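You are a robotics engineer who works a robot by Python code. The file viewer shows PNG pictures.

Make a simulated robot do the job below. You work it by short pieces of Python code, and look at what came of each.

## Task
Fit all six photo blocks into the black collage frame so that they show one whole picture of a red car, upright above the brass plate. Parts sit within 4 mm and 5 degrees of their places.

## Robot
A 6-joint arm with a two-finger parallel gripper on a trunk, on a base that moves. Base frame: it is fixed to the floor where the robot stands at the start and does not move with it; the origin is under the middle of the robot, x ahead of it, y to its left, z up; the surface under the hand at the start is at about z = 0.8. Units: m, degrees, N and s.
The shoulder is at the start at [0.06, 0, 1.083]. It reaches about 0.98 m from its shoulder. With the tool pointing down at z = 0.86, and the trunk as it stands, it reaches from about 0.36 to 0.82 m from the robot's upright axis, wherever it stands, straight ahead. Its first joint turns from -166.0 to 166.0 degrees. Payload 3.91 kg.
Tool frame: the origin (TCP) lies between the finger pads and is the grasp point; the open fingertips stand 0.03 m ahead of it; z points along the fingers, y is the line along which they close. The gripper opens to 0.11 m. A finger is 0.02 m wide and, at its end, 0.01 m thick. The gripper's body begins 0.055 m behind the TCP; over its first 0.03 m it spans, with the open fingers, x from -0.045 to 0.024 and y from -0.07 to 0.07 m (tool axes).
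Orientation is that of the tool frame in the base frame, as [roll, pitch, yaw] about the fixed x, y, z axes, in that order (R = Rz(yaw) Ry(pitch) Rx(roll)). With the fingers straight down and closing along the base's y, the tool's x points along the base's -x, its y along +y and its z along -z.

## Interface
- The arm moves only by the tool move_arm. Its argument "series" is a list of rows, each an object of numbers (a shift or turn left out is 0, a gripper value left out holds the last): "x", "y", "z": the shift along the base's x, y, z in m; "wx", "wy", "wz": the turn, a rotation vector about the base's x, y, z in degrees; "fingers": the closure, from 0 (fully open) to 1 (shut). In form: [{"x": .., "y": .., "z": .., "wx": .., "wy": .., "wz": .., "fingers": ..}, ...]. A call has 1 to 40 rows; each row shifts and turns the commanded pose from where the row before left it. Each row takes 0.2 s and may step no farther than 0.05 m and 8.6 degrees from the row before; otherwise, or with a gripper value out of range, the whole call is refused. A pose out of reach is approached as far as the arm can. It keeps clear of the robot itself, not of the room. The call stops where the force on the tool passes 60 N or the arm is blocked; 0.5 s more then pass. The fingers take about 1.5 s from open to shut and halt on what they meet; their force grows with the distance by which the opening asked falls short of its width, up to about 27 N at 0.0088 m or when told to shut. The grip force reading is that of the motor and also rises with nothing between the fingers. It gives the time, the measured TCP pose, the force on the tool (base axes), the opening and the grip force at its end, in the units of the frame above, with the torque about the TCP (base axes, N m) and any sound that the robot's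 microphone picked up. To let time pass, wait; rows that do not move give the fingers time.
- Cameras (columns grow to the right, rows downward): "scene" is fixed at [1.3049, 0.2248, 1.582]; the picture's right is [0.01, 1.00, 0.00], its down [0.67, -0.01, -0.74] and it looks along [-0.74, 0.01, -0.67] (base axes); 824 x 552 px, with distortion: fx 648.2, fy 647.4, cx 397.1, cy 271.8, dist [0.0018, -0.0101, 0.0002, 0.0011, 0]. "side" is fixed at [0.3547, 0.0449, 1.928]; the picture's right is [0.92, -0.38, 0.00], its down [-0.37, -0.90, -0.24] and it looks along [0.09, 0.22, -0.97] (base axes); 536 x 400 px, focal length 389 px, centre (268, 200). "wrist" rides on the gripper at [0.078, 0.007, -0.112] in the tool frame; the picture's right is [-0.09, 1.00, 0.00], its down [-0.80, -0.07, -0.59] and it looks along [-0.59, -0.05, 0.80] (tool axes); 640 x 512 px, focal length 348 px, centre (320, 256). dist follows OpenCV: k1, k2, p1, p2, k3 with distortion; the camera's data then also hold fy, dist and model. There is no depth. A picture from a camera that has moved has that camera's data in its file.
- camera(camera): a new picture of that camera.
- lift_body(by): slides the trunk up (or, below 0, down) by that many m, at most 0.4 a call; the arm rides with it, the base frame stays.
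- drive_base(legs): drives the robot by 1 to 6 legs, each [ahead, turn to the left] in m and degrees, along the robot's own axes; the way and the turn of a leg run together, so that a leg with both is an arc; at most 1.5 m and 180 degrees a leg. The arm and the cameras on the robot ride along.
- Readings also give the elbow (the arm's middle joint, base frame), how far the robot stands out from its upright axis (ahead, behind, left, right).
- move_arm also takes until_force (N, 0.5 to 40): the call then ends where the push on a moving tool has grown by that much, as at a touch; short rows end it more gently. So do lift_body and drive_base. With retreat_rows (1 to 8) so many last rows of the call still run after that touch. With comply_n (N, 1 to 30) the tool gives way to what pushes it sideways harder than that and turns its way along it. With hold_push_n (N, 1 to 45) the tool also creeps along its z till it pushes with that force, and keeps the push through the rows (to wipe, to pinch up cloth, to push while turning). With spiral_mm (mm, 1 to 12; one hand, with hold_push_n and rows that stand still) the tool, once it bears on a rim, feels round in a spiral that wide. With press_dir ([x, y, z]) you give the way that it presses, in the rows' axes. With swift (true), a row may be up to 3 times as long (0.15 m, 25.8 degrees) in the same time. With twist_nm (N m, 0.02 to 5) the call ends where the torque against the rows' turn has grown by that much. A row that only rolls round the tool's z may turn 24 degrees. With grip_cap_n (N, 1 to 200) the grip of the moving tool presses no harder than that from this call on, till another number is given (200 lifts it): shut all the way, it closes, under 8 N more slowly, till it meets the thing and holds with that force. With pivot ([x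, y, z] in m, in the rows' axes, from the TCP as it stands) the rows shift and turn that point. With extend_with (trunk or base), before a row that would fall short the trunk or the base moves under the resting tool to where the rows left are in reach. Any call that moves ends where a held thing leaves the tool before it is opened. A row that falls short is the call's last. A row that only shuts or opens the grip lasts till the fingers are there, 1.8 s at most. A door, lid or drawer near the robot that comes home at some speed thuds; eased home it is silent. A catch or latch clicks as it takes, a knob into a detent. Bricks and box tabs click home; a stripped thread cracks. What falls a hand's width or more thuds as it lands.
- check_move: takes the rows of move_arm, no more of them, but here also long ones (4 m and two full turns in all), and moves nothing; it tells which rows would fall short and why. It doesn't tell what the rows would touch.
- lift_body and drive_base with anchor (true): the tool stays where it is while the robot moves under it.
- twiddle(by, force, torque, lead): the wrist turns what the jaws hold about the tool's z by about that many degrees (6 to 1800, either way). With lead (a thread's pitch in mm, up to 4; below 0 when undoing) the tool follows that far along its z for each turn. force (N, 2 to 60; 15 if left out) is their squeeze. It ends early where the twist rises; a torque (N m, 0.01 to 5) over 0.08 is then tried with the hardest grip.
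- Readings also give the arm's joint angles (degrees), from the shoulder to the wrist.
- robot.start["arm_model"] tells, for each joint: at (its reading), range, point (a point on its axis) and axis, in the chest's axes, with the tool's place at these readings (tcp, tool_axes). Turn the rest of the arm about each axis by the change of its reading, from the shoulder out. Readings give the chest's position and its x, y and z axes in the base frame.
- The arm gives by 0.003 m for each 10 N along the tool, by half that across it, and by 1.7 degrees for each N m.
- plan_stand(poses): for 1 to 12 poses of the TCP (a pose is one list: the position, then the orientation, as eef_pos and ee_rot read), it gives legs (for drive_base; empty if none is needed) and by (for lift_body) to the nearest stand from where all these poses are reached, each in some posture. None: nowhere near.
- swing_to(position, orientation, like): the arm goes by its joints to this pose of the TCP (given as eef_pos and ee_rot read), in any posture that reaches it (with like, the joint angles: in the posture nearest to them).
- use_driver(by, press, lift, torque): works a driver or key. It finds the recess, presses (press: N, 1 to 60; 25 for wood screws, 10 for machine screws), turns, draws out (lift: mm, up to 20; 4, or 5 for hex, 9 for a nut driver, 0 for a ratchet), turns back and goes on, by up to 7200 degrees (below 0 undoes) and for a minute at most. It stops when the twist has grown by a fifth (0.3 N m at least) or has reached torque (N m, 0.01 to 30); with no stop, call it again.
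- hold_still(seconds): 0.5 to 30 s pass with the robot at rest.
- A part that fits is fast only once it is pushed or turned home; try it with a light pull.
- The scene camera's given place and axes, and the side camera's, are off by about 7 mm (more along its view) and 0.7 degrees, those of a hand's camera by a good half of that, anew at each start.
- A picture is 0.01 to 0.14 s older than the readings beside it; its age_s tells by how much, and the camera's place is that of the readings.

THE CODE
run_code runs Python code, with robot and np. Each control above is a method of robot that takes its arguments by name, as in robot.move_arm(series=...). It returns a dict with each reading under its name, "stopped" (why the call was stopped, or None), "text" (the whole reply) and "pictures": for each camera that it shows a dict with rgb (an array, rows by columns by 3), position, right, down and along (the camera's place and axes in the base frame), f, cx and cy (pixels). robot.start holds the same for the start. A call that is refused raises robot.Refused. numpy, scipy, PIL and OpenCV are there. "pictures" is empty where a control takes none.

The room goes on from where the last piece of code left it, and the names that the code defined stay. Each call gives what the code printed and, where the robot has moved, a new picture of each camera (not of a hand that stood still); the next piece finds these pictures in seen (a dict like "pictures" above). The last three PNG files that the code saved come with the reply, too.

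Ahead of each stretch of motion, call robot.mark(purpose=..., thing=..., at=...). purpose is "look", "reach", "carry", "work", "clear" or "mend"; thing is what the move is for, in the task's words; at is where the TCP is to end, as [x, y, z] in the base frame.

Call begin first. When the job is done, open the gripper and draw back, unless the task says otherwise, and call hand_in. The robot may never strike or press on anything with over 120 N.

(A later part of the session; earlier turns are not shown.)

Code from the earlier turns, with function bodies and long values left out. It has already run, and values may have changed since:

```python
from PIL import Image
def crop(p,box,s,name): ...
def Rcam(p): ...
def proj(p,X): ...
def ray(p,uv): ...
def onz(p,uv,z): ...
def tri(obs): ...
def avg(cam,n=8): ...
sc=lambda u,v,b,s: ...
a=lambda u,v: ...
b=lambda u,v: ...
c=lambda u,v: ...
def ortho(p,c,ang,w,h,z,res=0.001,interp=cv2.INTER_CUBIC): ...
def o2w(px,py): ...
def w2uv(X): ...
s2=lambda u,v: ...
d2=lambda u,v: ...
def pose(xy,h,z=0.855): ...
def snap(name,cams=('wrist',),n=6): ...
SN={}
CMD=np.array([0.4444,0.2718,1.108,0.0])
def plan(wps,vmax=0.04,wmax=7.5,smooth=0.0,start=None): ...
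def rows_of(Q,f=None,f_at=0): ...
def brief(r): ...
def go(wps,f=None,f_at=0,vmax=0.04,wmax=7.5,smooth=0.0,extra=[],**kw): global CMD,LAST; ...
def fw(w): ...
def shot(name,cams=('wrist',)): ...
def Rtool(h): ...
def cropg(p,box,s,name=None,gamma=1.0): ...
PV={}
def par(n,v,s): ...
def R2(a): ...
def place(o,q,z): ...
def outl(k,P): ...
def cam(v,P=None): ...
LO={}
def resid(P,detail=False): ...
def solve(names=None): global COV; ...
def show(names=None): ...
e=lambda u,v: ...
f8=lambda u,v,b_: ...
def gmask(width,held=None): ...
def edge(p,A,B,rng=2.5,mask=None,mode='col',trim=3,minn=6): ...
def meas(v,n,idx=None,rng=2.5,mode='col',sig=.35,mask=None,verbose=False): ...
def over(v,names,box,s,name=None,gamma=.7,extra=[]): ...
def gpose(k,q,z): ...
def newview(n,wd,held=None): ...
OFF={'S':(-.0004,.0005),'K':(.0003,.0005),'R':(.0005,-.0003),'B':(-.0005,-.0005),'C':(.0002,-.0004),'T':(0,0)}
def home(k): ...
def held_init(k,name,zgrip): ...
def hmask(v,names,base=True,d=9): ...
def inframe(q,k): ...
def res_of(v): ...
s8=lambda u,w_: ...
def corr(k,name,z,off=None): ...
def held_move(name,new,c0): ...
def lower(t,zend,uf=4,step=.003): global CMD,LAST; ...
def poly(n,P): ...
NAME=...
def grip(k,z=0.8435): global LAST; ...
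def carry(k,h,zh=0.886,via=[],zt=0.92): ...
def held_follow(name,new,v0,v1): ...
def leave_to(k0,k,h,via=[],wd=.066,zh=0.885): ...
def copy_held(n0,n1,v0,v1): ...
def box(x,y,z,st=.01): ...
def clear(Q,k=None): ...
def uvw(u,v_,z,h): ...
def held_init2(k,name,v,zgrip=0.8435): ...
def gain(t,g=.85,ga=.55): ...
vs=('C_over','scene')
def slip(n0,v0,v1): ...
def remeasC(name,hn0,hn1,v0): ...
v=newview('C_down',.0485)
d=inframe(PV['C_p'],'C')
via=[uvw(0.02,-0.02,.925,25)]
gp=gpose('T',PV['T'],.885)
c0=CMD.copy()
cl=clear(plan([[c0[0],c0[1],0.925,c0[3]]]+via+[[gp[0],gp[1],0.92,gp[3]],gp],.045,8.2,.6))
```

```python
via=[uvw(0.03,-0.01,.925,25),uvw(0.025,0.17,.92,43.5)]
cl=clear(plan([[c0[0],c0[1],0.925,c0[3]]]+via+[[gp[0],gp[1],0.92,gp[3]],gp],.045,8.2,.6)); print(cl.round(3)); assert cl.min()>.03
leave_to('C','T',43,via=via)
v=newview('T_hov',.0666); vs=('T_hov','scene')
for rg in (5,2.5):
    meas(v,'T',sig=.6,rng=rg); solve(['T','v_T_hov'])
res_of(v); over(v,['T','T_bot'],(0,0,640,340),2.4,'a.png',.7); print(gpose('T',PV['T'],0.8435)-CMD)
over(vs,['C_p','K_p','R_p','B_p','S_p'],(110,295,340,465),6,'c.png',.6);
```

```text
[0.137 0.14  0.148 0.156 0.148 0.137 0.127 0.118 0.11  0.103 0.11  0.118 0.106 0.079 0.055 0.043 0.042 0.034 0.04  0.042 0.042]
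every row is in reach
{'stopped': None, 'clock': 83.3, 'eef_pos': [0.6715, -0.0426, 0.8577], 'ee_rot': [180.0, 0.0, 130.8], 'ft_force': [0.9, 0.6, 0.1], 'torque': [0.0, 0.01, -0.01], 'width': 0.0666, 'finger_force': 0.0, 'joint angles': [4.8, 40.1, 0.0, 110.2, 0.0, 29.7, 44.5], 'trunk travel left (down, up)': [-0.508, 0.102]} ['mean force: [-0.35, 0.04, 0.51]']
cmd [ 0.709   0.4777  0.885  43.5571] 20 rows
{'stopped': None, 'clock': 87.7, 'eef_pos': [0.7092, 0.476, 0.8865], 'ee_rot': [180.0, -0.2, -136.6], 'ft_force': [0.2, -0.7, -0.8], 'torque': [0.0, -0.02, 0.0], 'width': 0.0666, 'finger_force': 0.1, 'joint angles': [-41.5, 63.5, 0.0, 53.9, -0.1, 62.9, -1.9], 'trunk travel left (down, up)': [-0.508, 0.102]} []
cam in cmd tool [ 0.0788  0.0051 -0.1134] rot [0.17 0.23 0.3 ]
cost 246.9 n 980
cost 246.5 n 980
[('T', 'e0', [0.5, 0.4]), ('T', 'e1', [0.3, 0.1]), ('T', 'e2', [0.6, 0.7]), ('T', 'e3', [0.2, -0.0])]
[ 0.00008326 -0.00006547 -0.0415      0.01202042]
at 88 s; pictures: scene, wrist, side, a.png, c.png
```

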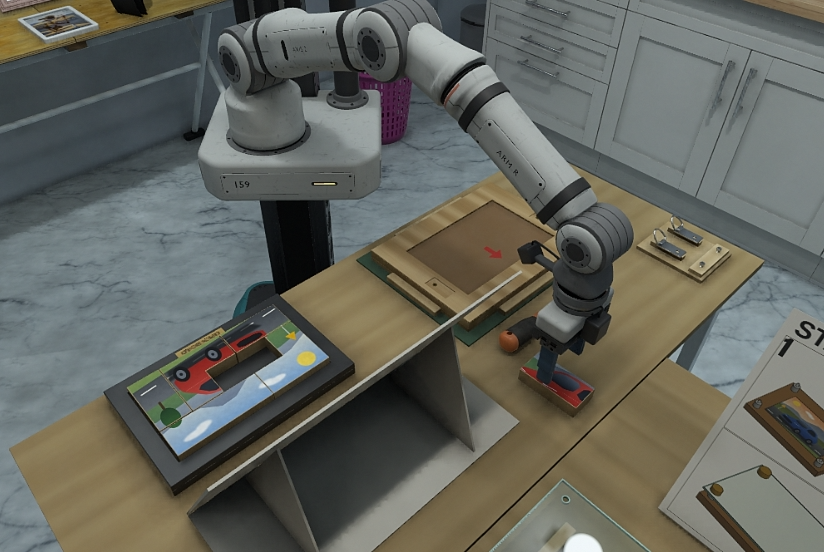

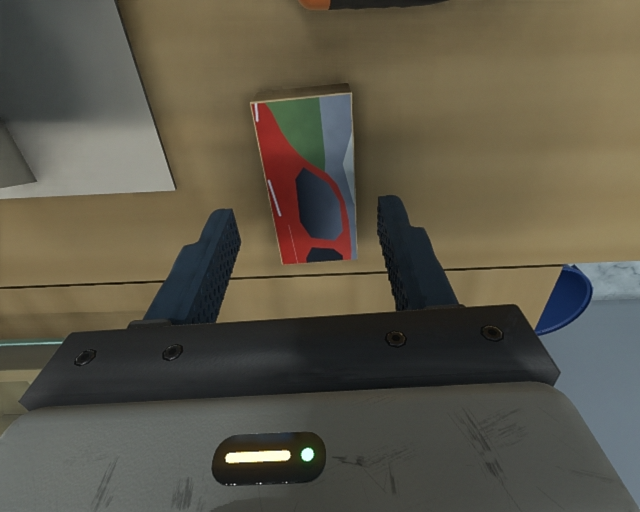

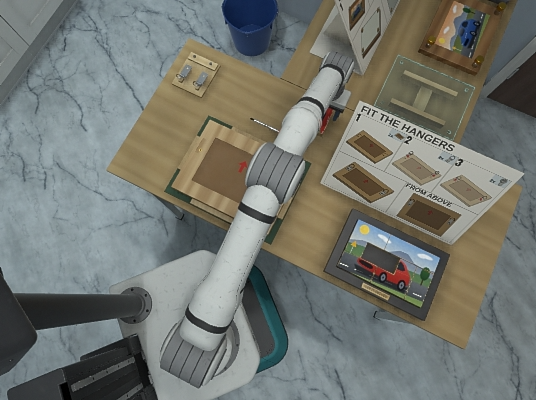

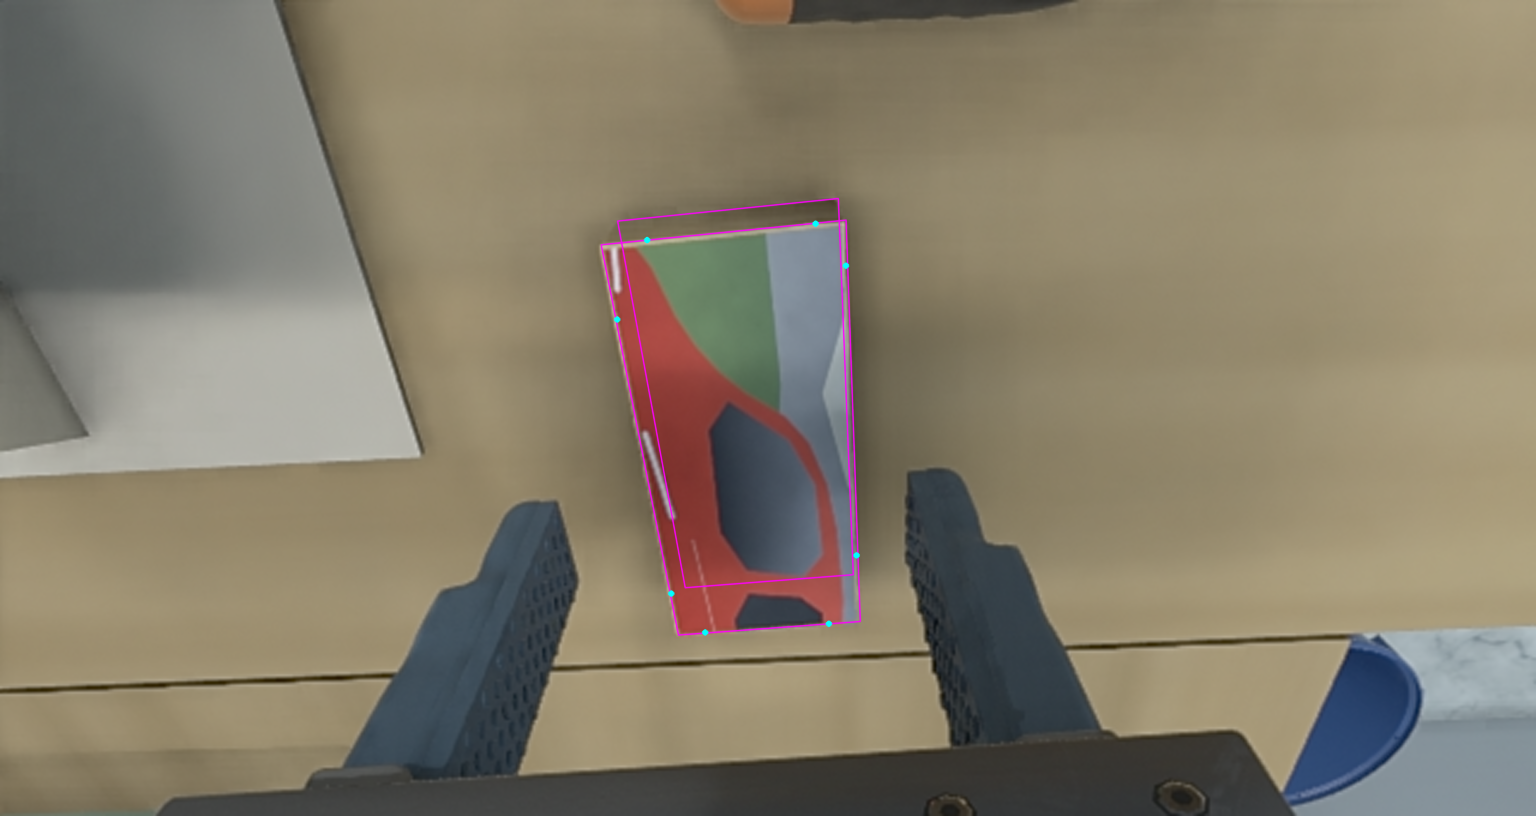

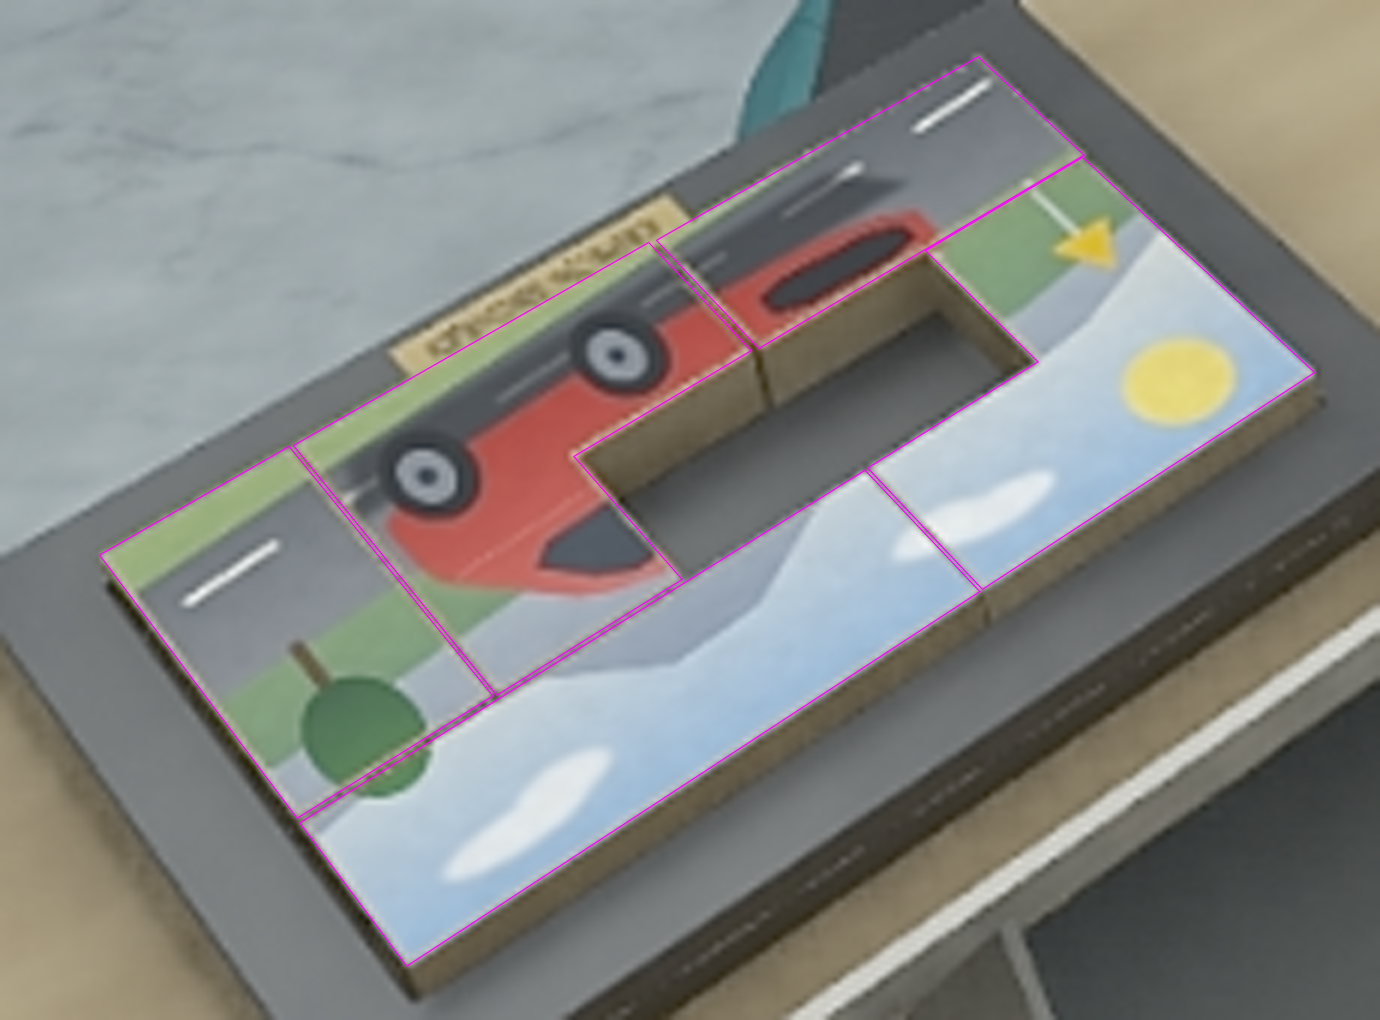

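```python
OFF['T']=(-.0007,.0015)
via=[uvw(0.025,0.17,.912,43.5),uvw(0.04,-0.01,.912,20)]
g_=gpose('T',PV['T'],.845); tp=gpose('T',home('T'),.887)
cl=clear(plan([[g_[0],g_[1],.91,g_[3]]]+via+[[tp[0],tp[1],.91,tp[3]],tp],.04,7.5,.6,start=g_),'T'); print(cl.round(3)); assert cl.min()>.028
grip('T',0.845); carry('T',-48,zh=.888,via=via,zt=.91)
v=newview('T_over',.0485); vs=('T_over','scene'); held_init2('T','T_h',v,.845); slip('T_h',v,('T_grip','wrist'))
over(v,['T_h','T_h_bot','S_p','K_p','B_p','C_p','Fout'],(60,0,600,340),2.8,'a.png',.55);
```

```text
[0.042 0.042 0.042 0.038 0.037 0.043 0.04  0.048 0.058 0.062 0.066 0.058 0.059 0.067 0.076 0.085 0.094 0.1   0.105 0.106 0.102 0.101]
cmd [ 0.7091  0.4776  0.845  43.5691] 5 rows
{'stopped': None, 'clock': 89.0, 'eef_pos': [0.7074, 0.4766, 0.8457], 'ee_rot': [-179.9, -0.3, -136.6], 'ft_force': [-0.3, -0.4, 0.5], 'torque': [-0.04, 0.01, 0.0], 'width': 0.0666, 'finger_force': 0.0, 'joint angles': [-41.5, 66.6, 0.0, 54.0, -0.1, 59.6, -1.8], 'trunk travel left (down, up)': [-0.508, 0.102]} []
{'stopped': None, 'clock': 90.2, 'eef_pos': [0.7086, 0.4754, 0.8452], 'ee_rot': [180.0, -0.3, -136.6], 'ft_force': [0.8, 0.2, 0.3], 'torque': [-0.01, 0.01, -0.01], 'width': 0.0481, 'finger_force': 26.9, 'joint angles': [-41.5, 66.7, 0.0, 54.0, -0.1, 59.6, -1.9], 'trunk travel left (down, up)': [-0.508, 0.102]} ['mean force: [-0.14, -0.16, -0.1]']
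cam in cmd tool [ 0.0797  0.0062 -0.1135] rot [0.08 0.25 0.35]
every row is in reach
cmd [  0.684   0.02    0.888 -48.749] 21 rows
{'stopped': None, 'clock': 95.0, 'eef_pos': [0.6826, 0.0185, 0.8872], 'ee_rot': [-179.8, 0.1, 130.9], 'ft_force': [-0.6, -0.7, 0.5], 'torque': [-0.02, -0.01, -0.01], 'width': 0.0481, 'finger_force': 27.0, 'joint angles': [-2.1, 37.7, 0.0, 108.0, -0.3, 34.5, 51.3], 'trunk travel left (down, up)': [-0.508, 0.102]} []
cam in cmd tool [ 0.0771  0.0068 -0.1121] rot [ 0.23 -0.05  0.31]
tcp [0.6839 0.019  0.888 ] grip z 0.846 [  0.6839   0.019  -49.1054   0.8641  -0.1485  -0.3041]
slip px [0.01 0.1 ] 0.98
at 95 s; pictures: scene, wrist, side, a.png
```

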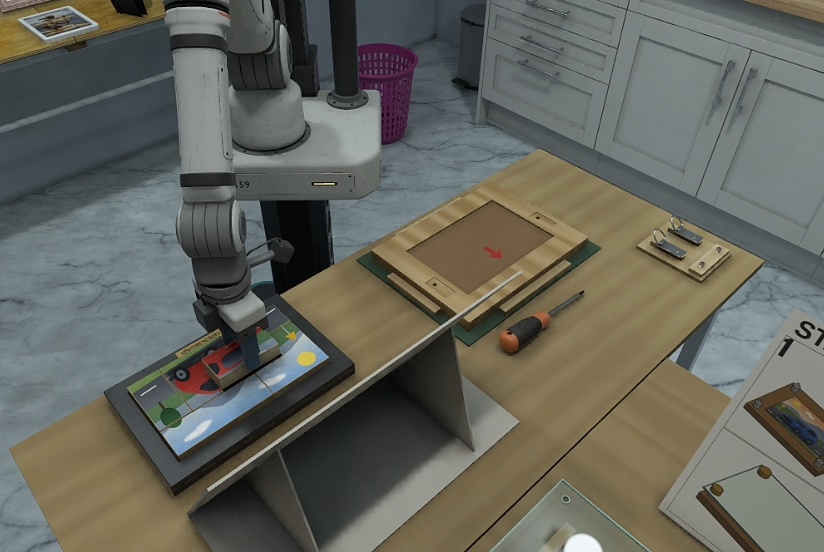

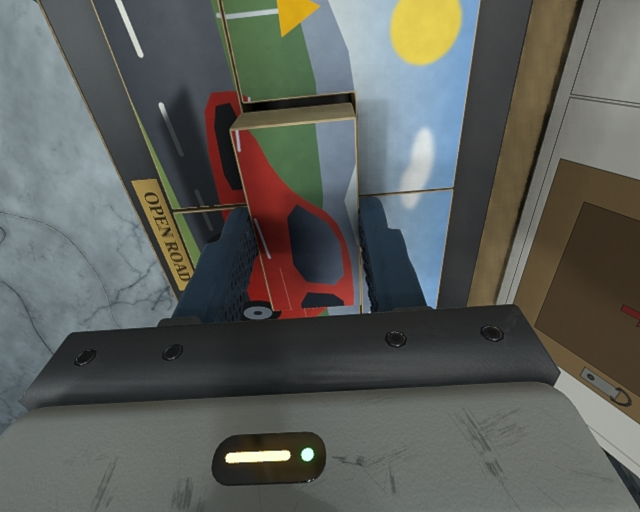

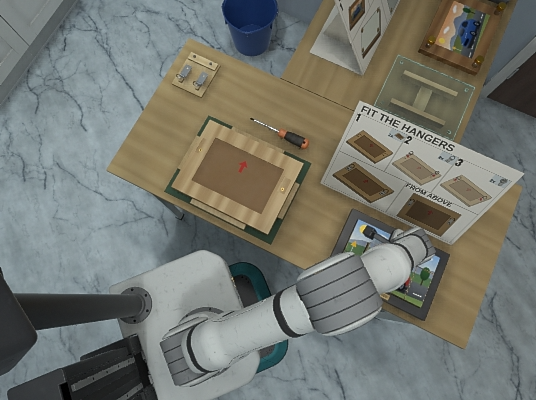

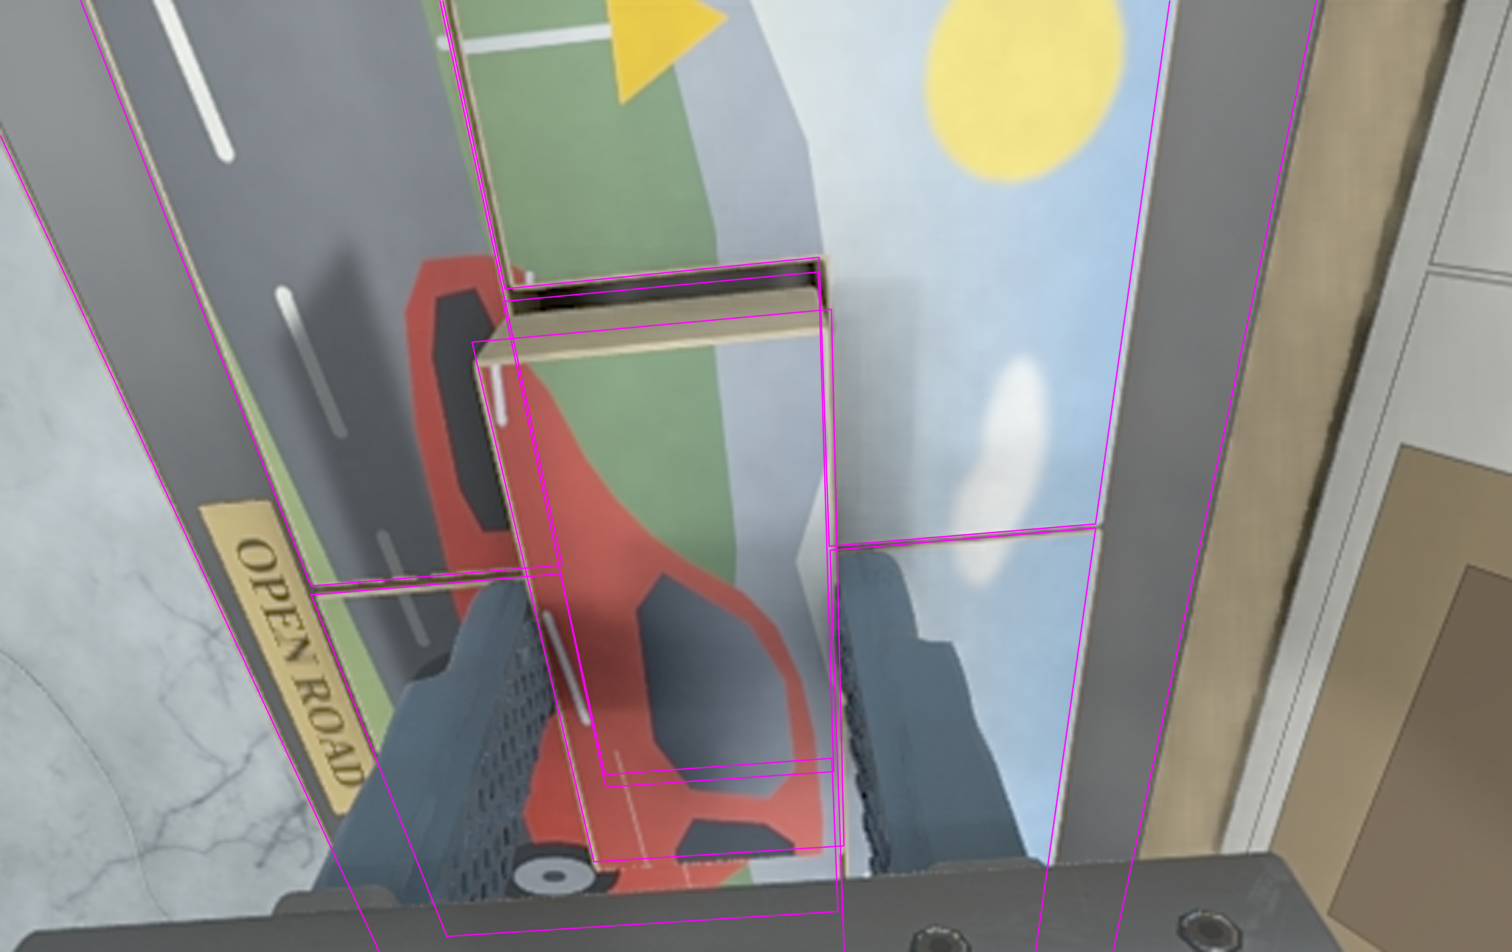

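```python
def envT(v,hn,rgs=(4,2)):
    for rg in rgs:
        m=hmask(v,[hn],d=5)
        meas(v,'S_p',[4],sig=.6,rng=rg,mode='dn'); meas(v,'K_p',[2],sig=.6,rng=rg,mode='dn',mask=m); meas(v,'Fout',[0,2],mode='up',mask=m,rng=rg)
        meas(v,'S_p',[3],sig=.6,rng=rg,mode='dn',mask=m); meas(v,'K_p',[3],sig=.6,rng=rg,mode='dn',mask=m)
        if rg<3:
            meas(v,'S_p',[1],sig=.6,rng=1.5,mode='dn'); meas(v,'B_p',[0,1],sig=.6,rng=1.5,mode='dn',mask=m); meas(v,'C_p',[0,5],sig=.6,rng=1.5,mode='dn',mask=m)
        solve([hn,'v_'+v[0]])
meas(v,'T_h_bot',[3],sig=.6,rng=8,mode='dn'); solve(['T_h'])
meas(v,'T_h_bot',[3],sig=.6,rng=2,mode='dn'); meas(v,'T_h',[0,3],sig=.6,rng=2,mode='dn'); meas(v,'T_h',[2],sig=.8,rng=2,mode='up')
envT(v,'T_h',(4,2,2)); show(); res_of(v); print(inframe(PV['T_h'],'T'))
def intool(hn,v):
    p=cam(v); ct=cam('tool'); Rt=Rcam(p).T@Rcam(ct); tcp=p['position']-Rt@ct['position']; h=np.degrees(np.arctan2(-Rt[1,0],-Rt[0,0])); q=PV[hn]; g=gpose(hn[0],q,q[3])
    return np.r_[Rt.T@(g[:3]-tcp)*1000,g[3]-h].round(2)
for k in 'SKRBCT': print(k,intool(k+'_h',(k+'_over','wrist')))
Image.fromarray(np.vstack([over(v,['T_h','T_h_bot','S_p','B_p'],(200,75,400,145),7,None,.6),cropg(cam(v),(200,75,400,145),7,None,.6)])).save('a.png')
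over(vs,['T_h','T_h_bot'],(180,320,310,410),9,'c.png',.6);
```

```text
cost 245.2 n 982
cost 252.9 n 1000
cost 255.5 n 1010
cost 255.5 n 1010
T_h [  0.6845   0.0171 -49.0002   0.8647  -0.1656  -0.2541] +- [0.0002 0.0003 0.2399 0.0006 0.1987 0.1871]
v_T_over [-0.0007 -0.0004  0.0006  0.0016 -0.0603 -0.0165] +- [0.0003 0.0002 0.0002 0.0644 0.0614 0.0546]
[('T_h_bot', 'e3', [-0.2, -0.1]), ('T_h', 'e0', [-0.4, -0.2]), ('T_h', 'e3', [-0.0, 0.3]), ('T_h', 'e2', [-0.5, -0.5]), ('S_p', 'e4', [0.1, 0.1]), ('K_p', 'e2', [-0.2, -0.2]), ('Fout', 'e0', [-0.1, -0.1]), ('Fout', 'e2', [-0.1, -0.1]), ('S_p', 'e3', [0.4, 0.2]), ('K_p', 'e3', [0.1, 0.1]), ('S_p', 'e1', [-0.4, -0.3]), ('B_p', 'e0', [0.2, -0.0]), ('B_p', 'e1', [-0.0, -0.2]), ('C_p', 'e0', [0.1, 0.1]), ('C_p', 'e5', [-0.5, -0.6])]
[ 1.83422204 -0.02108602 -0.2511877 ]
S [ 1.02 -0.05 21.22  0.32]
K [-1.1  -0.17 21.38  0.27]
R [-1.78 -0.16 22.3   0.  ]
B [-1.95 -0.05 22.07  0.53]
C [ 0.35 -0.22 22.92  0.74]
T [-1.89  0.16 22.6   0.13]
at 95 s; pictures: a.png, c.png
```

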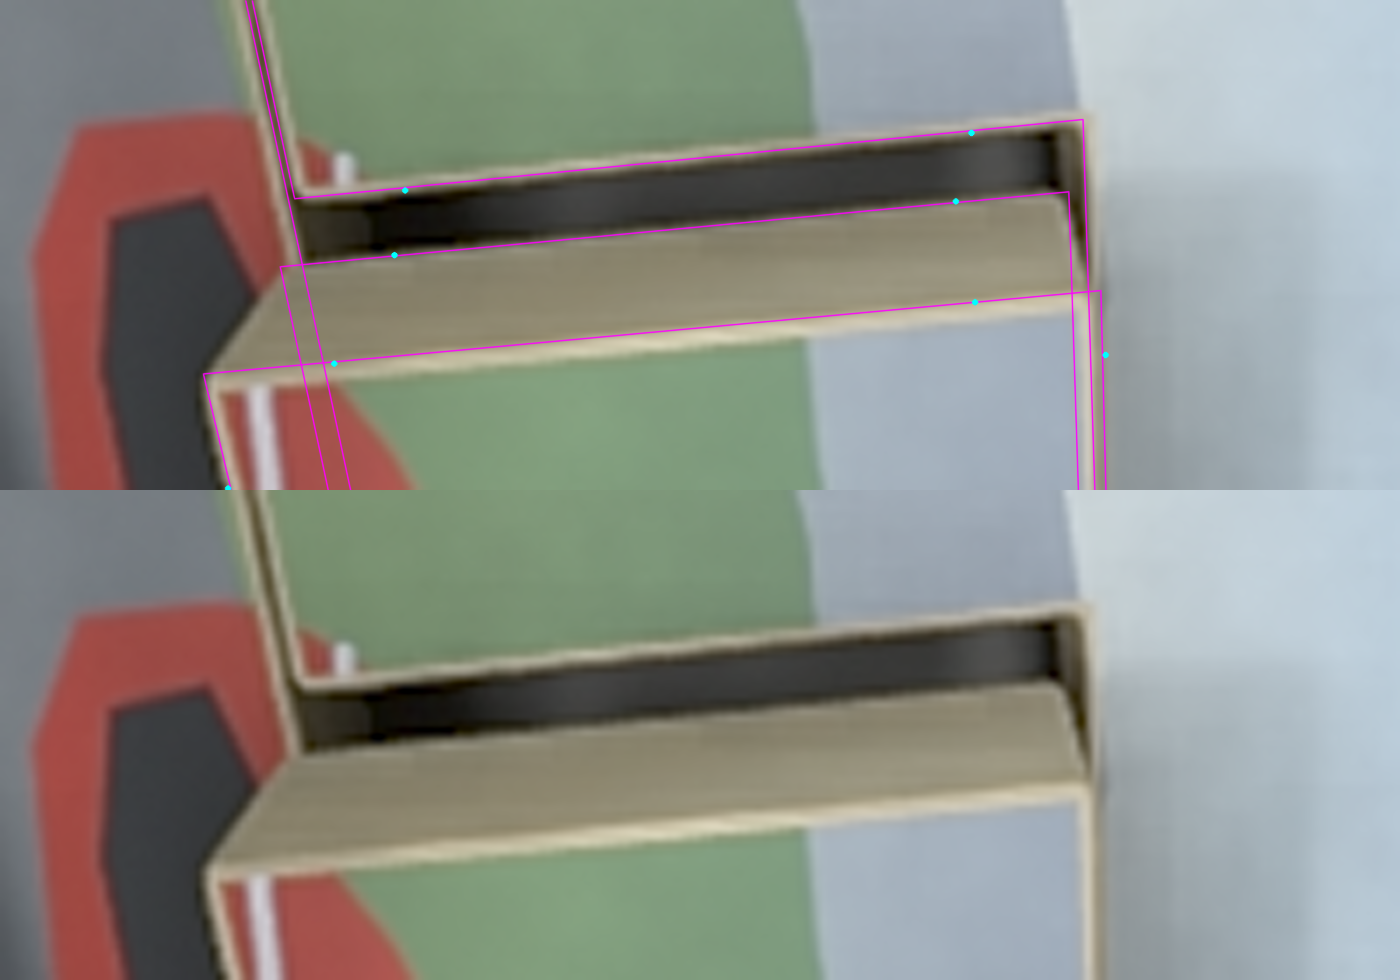

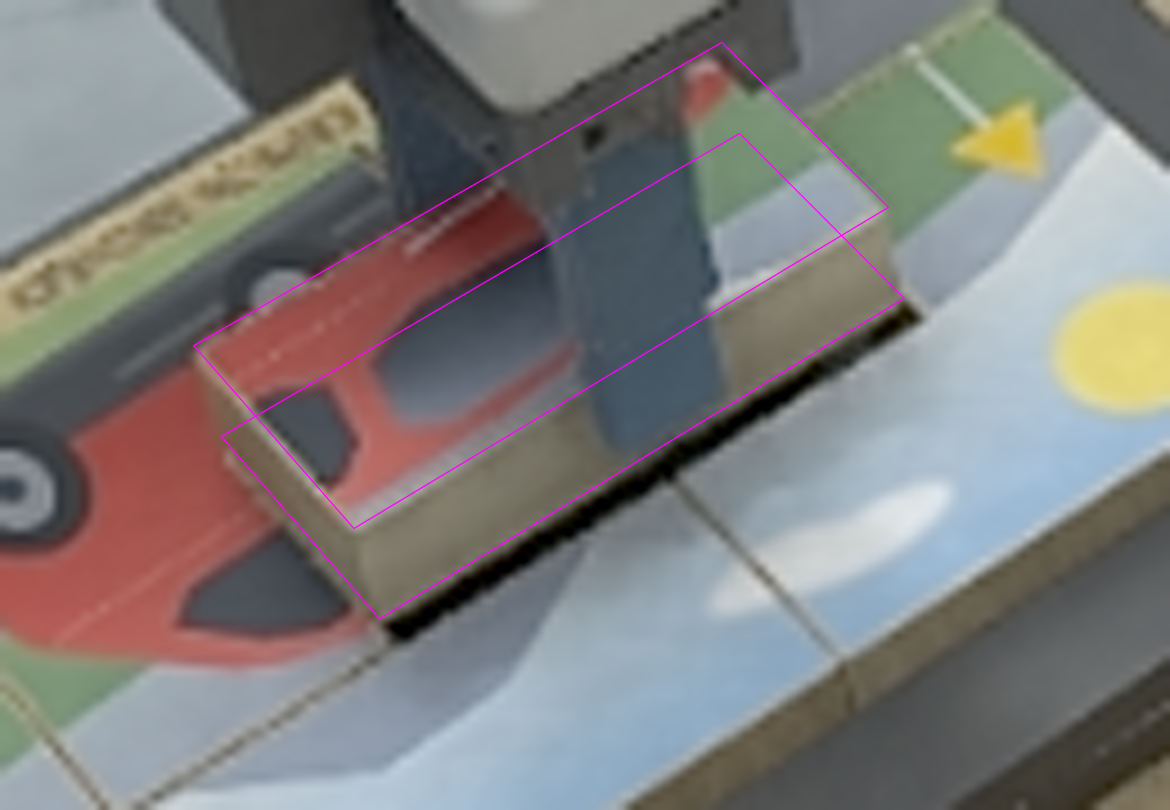

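```python
LO.pop((v,'T_h',2)); solve(['T_h'])
pg=dict(cam(v)); pg['fl']=SN['T_grip']['wrist']['fl']; X=poly('T_h',PV)
for i in (0,2):
    r_=edge(pg,X[i],X[(i+1)%4],2,pg['mask'],'dn'); print(i,r_)
    if r_: LO[(v,'T_h',i)]=(r_[0],.5)
meas(vs,'T_h',[2],sig=.5,rng=1.5,mode='dn'); meas(vs,'T_h_bot',[2],sig=.5,rng=1.5,mode='dn')
solve(['T_h','v_T_over']); show(); res_of(v); res_of(vs); d=inframe(PV['T_h'],'T'); print(d,intool('T_h',v)); assert np.abs(d).max()<2.5
def remeasT(name,hn0,hn1,v0):
    shot(name,('wrist','scene')); v=newview(name,.0485); held_follow(hn0,hn1,v0,v); copy_held(hn0,hn1,v0,v); envT(v,hn1,(4,2,2))
    show([hn1]); res_of(v); print(inframe(PV[hn1],'T'),intool(hn1,v))
    Image.fromarray(np.vstack([over(v,[hn1,hn1+'_bot','S_p','B_p'],(200,75,400,145),7,None,.6),cropg(cam(v),(200,75,400,145),7,None,.6)])).save('a.png'); return v
go([gain(corr('T','T_h',0.884,(.0002,.0007)),.8,.6)],vmax=.006)
v=remeasT('T_over2','T_h','T_h2',v)
```

```text
cost 249.2 n 1008
0 (array([[231.84315119, 142.06740948],
       [268.41944286, 296.76337069]]), 97, 38.18439865112305)
2 (array([[359.1311125 , 230.76872821],
       [355.74435666, 128.82366423]]), 81, 43.69723892211914)
cost 257.3 n 1014
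T_h [  0.6844   0.0167 -48.9409   0.8637  -0.1657  -0.2826] +- [0.0002 0.0002 0.1908 0.0004 0.197  0.1841]
v_T_over [-0.0007 -0.0004  0.0006  0.0041 -0.0674 -0.0255] +- [0.0003 0.0002 0.0002 0.0644 0.0612 0.0542]
[('T_h_bot', 'e3', [-0.2, -0.2]), ('T_h', 'e0', [0.1, -0.4]), ('T_h', 'e3', [0.1, 0.3]), ('S_p', 'e4', [0.0, 0.1]), ('K_p', 'e2', [-0.2, -0.2]), ('Fout', 'e0', [-0.1, -0.1]), ('Fout', 'e2', [-0.1, -0.2]), ('S_p', 'e3', [0.4, 0.2]), ('K_p', 'e3', [0.1, 0.1]), ('S_p', 'e1', [-0.4, -0.3]), ('B_p', 'e0', [0.2, 0.0]), ('B_p', 'e1', [-0.0, -0.3]), ('C_p', 'e0', [0.2, 0.1]), ('C_p', 'e5', [-0.5, -0.6]), ('T_h', 'e2', [-0.3, 0.2])]
[('T_h', 'e2', [-0.2, -0.1]), ('T_h_bot', 'e2', [-0.5, -0.4])]
[ 2.08804816 -0.30688477 -0.19189615] [-2.15 -0.15 23.61  0.18]
correction mm (frame axes) [-1.89  1.  ] 0.19
cmd [  0.6836   0.0217   0.884  -48.6339] 3 rows
{'stopped': None, 'clock': 96.0, 'eef_pos': [0.6834, 0.0208, 0.8831], 'ee_rot': [-179.8, 0.2, 131.2], 'ft_force': [-0.3, -0.2, 0.0], 'torque': [-0.02, -0.01, -0.03], 'width': 0.0481, 'finger_force': 26.8, 'joint angles': [-2.4, 38.0, 0.0, 108.0, -0.3, 34.1, 51.6], 'trunk travel left (down, up)': [-0.508, 0.102]} []
cam in cmd tool [ 0.0785  0.0071 -0.1118] rot [ 0.11 -0.    0.45]
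slip px [-0. -0.] 0.99
cost 263.9 n 1034
cost 267.7 n 1044
cost 267.7 n 1044
T_h2 [  0.6841   0.0188 -48.9953   0.8604  -0.1723  -0.2749] +- [0.0002 0.0002 0.1921 0.0005 0.1493 0.1439]
[('T_h2_bot', 'e3', [-0.2, -0.2]), ('T_h2', 'e0', [0.0, -0.3]), ('T_h2', 'e3', [0.1, 0.3]), ('T_h2', 'e2', [-0.5, 0.2]), ('S_p', 'e4', [0.1, 0.2]), ('K_p', 'e2', [-0.1, -0.1]), ('Fout', 'e0', [-0.1, -0.1]), ('Fout', 'e2', [-0.1, -0.1]), ('S_p', 'e3', [0.4, 0.3]), ('K_p', 'e3', [0.0, 0.2]), ('S_p', 'e1', [-0.2, -0.2]), ('B_p', 'e0', [0.3, 0.1]), ('B_p', 'e1', [0.2, -0.1]), ('C_p', 'e0', [0.2, 0.1]), ('C_p', 'e5', [-0.7, -0.8])]
[ 0.30826521  0.85051808 -0.24631245] [-2.18 -0.21 23.77  0.12]
at 96 s; pictures: scene, wrist, side, a.png
```

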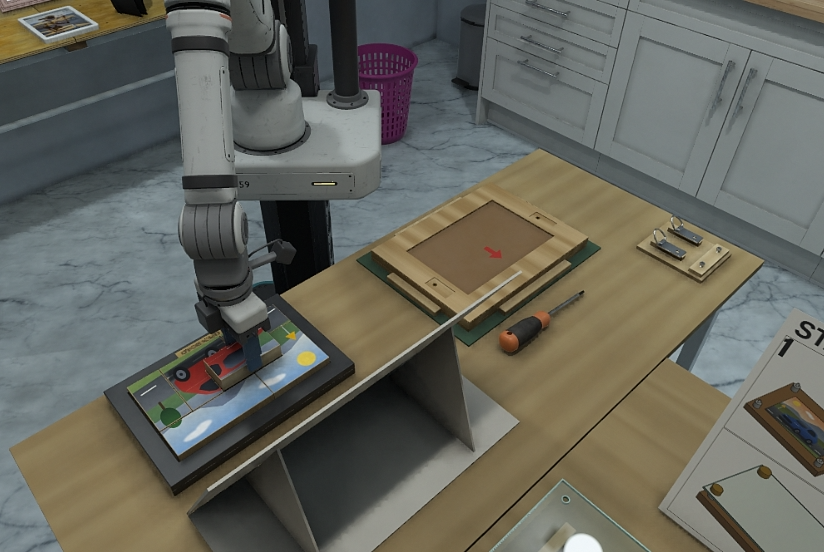

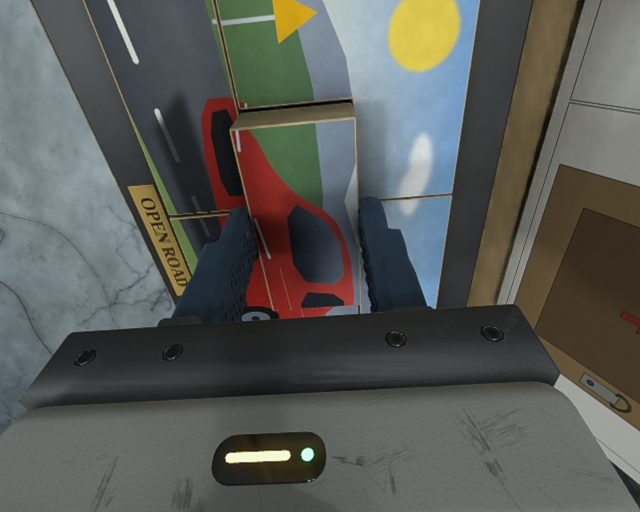

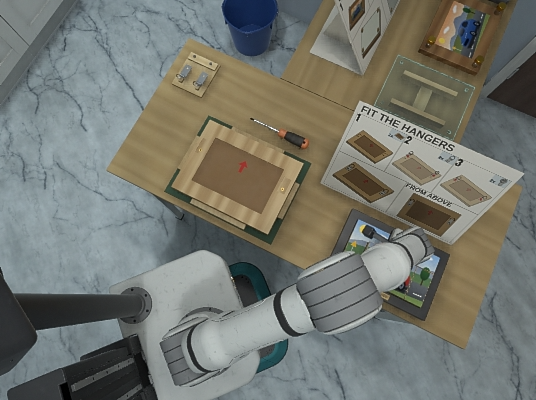

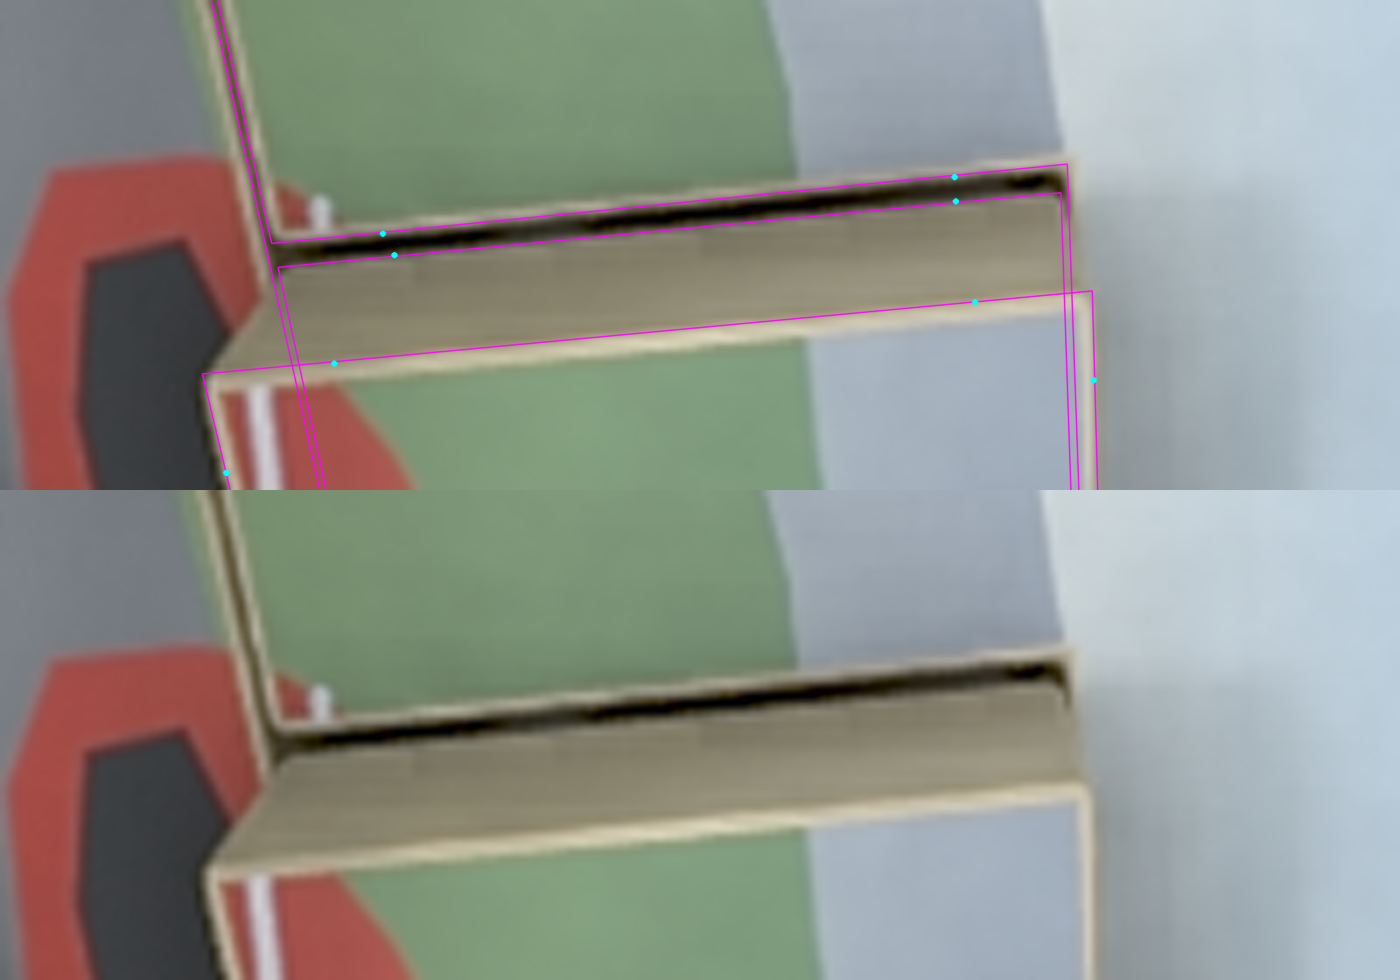

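```python
r=lower(gain(corr('T','T_h2',0.883,(.0003,.0005)),1,.5),0.8662,uf=3.5)
v=remeasT('T_in','T_h2','T_h3',v)
cropg(SN['T_in']['scene'],(180,320,310,410),9,'c.png',.6);
```

```text
correction mm (frame axes) [-0.01 -0.36] 0.25
cmd [  0.6833   0.0214   0.8662 -48.5107]
{'stopped': "stopped in row 7: the force on the tool changed by as much as was asked; the commanded pose now lies on the row's line, as far along as the tool got", 'clock': 98.2, 'eef_pos': [0.6827, 0.0201, 0.8682], 'ee_rot': [-179.8, 0.1, 131.2], 'ft_force': [-1.1, -0.3, 0.9], 'torque': [0.06, -0.03, 0.02], 'width': 0.0481, 'finger_force': 26.4, 'joint angles': [-2.3, 39.7, 0.0, 108.2, -0.2, 32.2, 51.4], 'trunk travel left (down, up)': [-0.508, 0.102]} []
cam in cmd tool [ 0.078   0.0066 -0.1142] rot [ 0.17 -0.02  0.56]
slip px [ 0. -0.] 0.99
cost 265.8 n 1064
cost 270.7 n 1074
cost 270.8 n 1074
T_h3 [  0.6832   0.0182 -49.0013   0.8445  -0.1753  -0.2729] +- [0.0002 0.0002 0.1896 0.0005 0.1493 0.1439]
[('T_h3_bot', 'e3', [-0.2, -0.2]), ('T_h3', 'e0', [0.2, -0.3]), ('T_h3', 'e3', [0.1, 0.3]), ('T_h3', 'e2', [-0.3, 0.3]), ('S_p', 'e4', [0.2, 0.2]), ('K_p', 'e2', [-0.1, -0.1]), ('Fout', 'e0', [0.2, -0.0]), ('Fout', 'e2', [-0.1, -0.2]), ('S_p', 'e3', [0.4, 0.3]), ('K_p', 'e3', [-0.1, 0.3]), ('S_p', 'e1', [-0.1, -0.1]), ('B_p', 'e0', [-0.6, -0.9]), ('B_p', 'e1', [-0.2, -0.3]), ('C_p', 'e0', [0.3, 0.3]), ('C_p', 'e5', [-0.5, -0.6])]
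[ 0.14113045 -0.28445779 -0.25232775] [-2.11 -0.17 23.46  0.14]
at 98 s; pictures: scene, wrist, side, a.png, c.png
```

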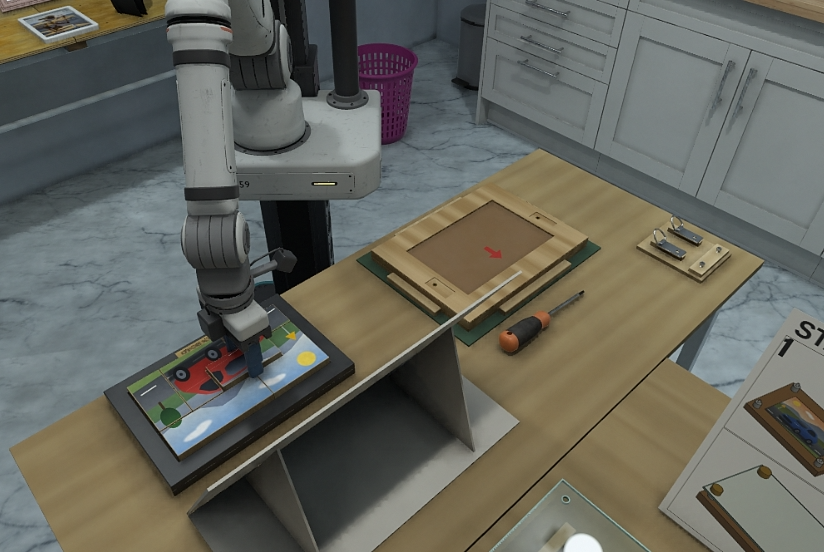

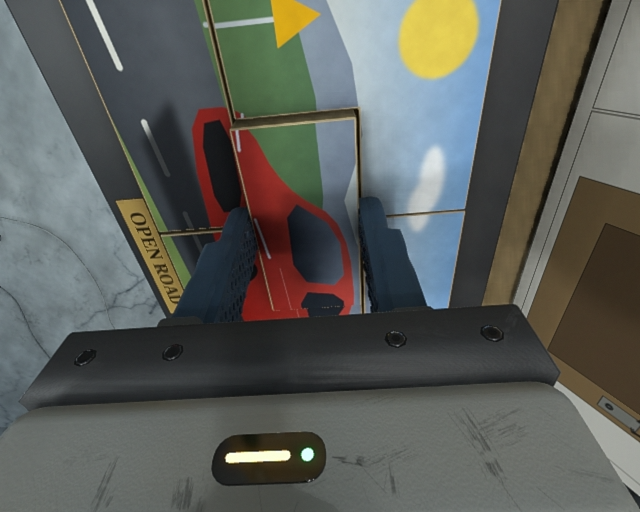

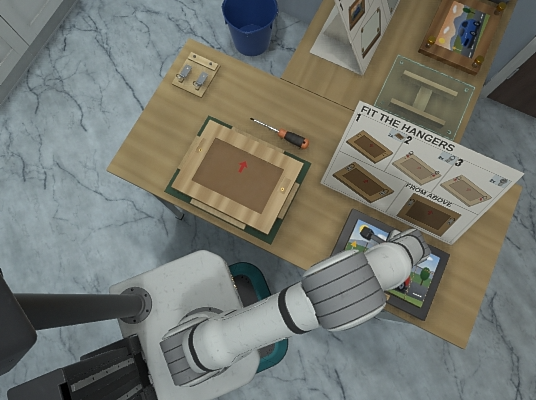

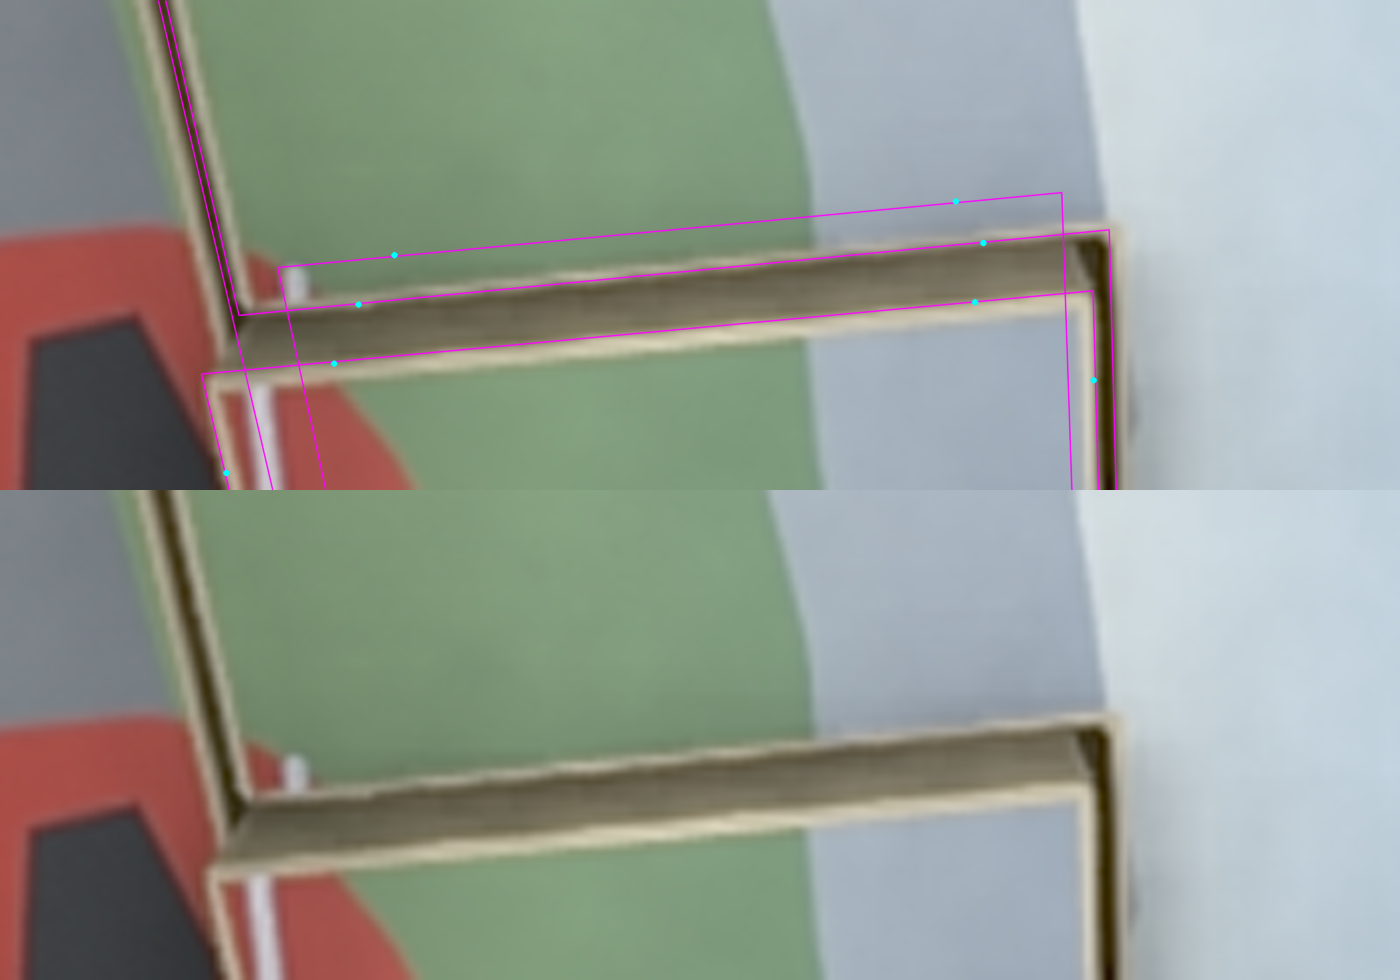

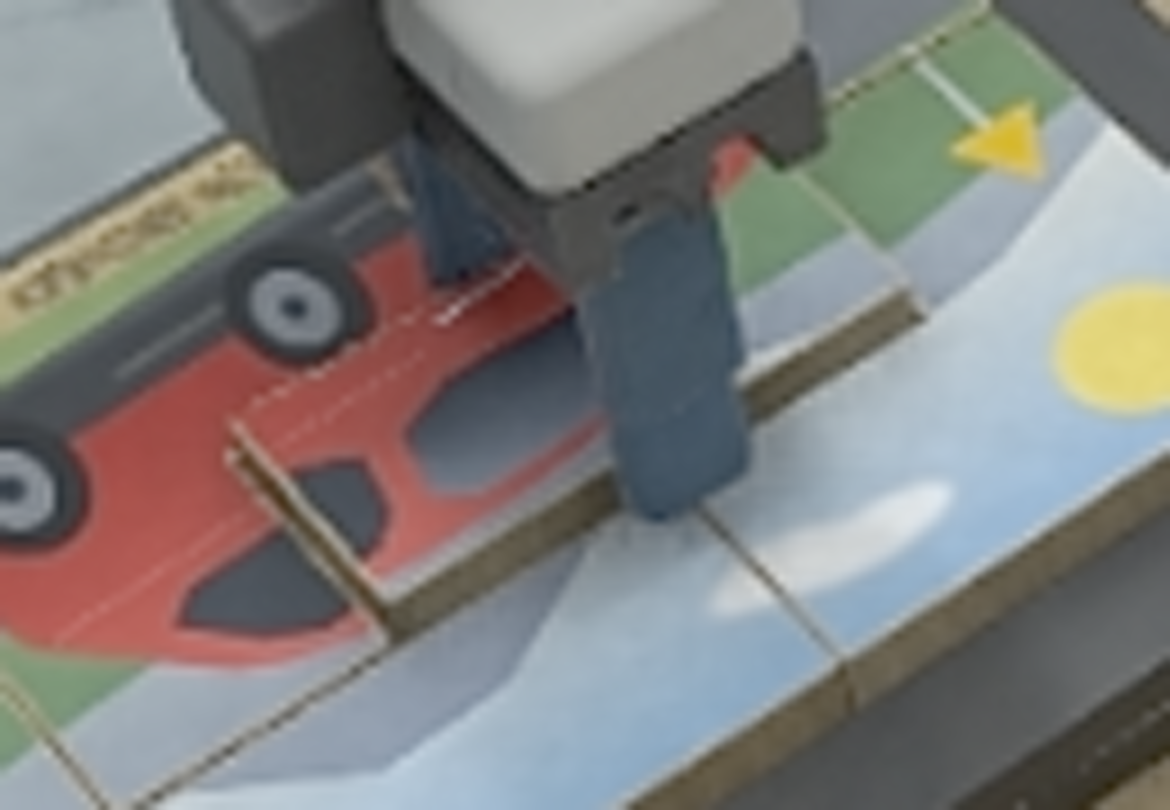

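```python
CMD[2]=0.8678
robot.mark(purpose='clear',thing=NAME['T'],at=[CMD[0],CMD[1],CMD[2]])
r=robot.move_arm(series=[{'fingers':fw(.058)}]); LAST=r; print(r['text'])
shot('T_rel',('wrist','scene')); v=newview('T_rel',.058)
cropg(cam(v),(100,0,520,330),3.5,'a.png',.6); cropg(SN['T_rel']['scene'],(180,320,310,410),9,'c.png',.6);
```

```text
clock: 98.7
eef_pos: [0.6829, 0.0201, 0.8682]
ee_rot: [-179.9, 0.1, 131.2]
ft_force: [-0.2, -0.5, 1.5]
mean force: [-0.65, -0.23, 0.87]
torque: [0.0, -0.01, -0.01]
width: 0.0582
finger_force: 0.1
joint angles: [-2.3, 39.7, 0.0, 108.2, -0.1, 32.1, 51.3]
elbow: [0.4564, 0.01, 1.3698]
joints allow a turn about the tool's z of: [120.0, -220.0]
trunk travel left (down, up): [-0.508, 0.102]
robot x, y, heading: [0.1104, -0.0012, -0.0]
stands out: [0.631, 0.26, 0.263, 0.263]
chest position: [0.1099, -0.0008, 1.0819]
chest axes: [[1.0, -0.0001, -0.0002], [0.0001, 1.0, 0.0], [0.0002, 0.0, 1.0]]
cam in cmd tool [ 0.0779  0.0066 -0.1126] rot [ 0.13 -0.02  0.57]
at 99 s; pictures: scene, wrist, side, a.png, c.png
```

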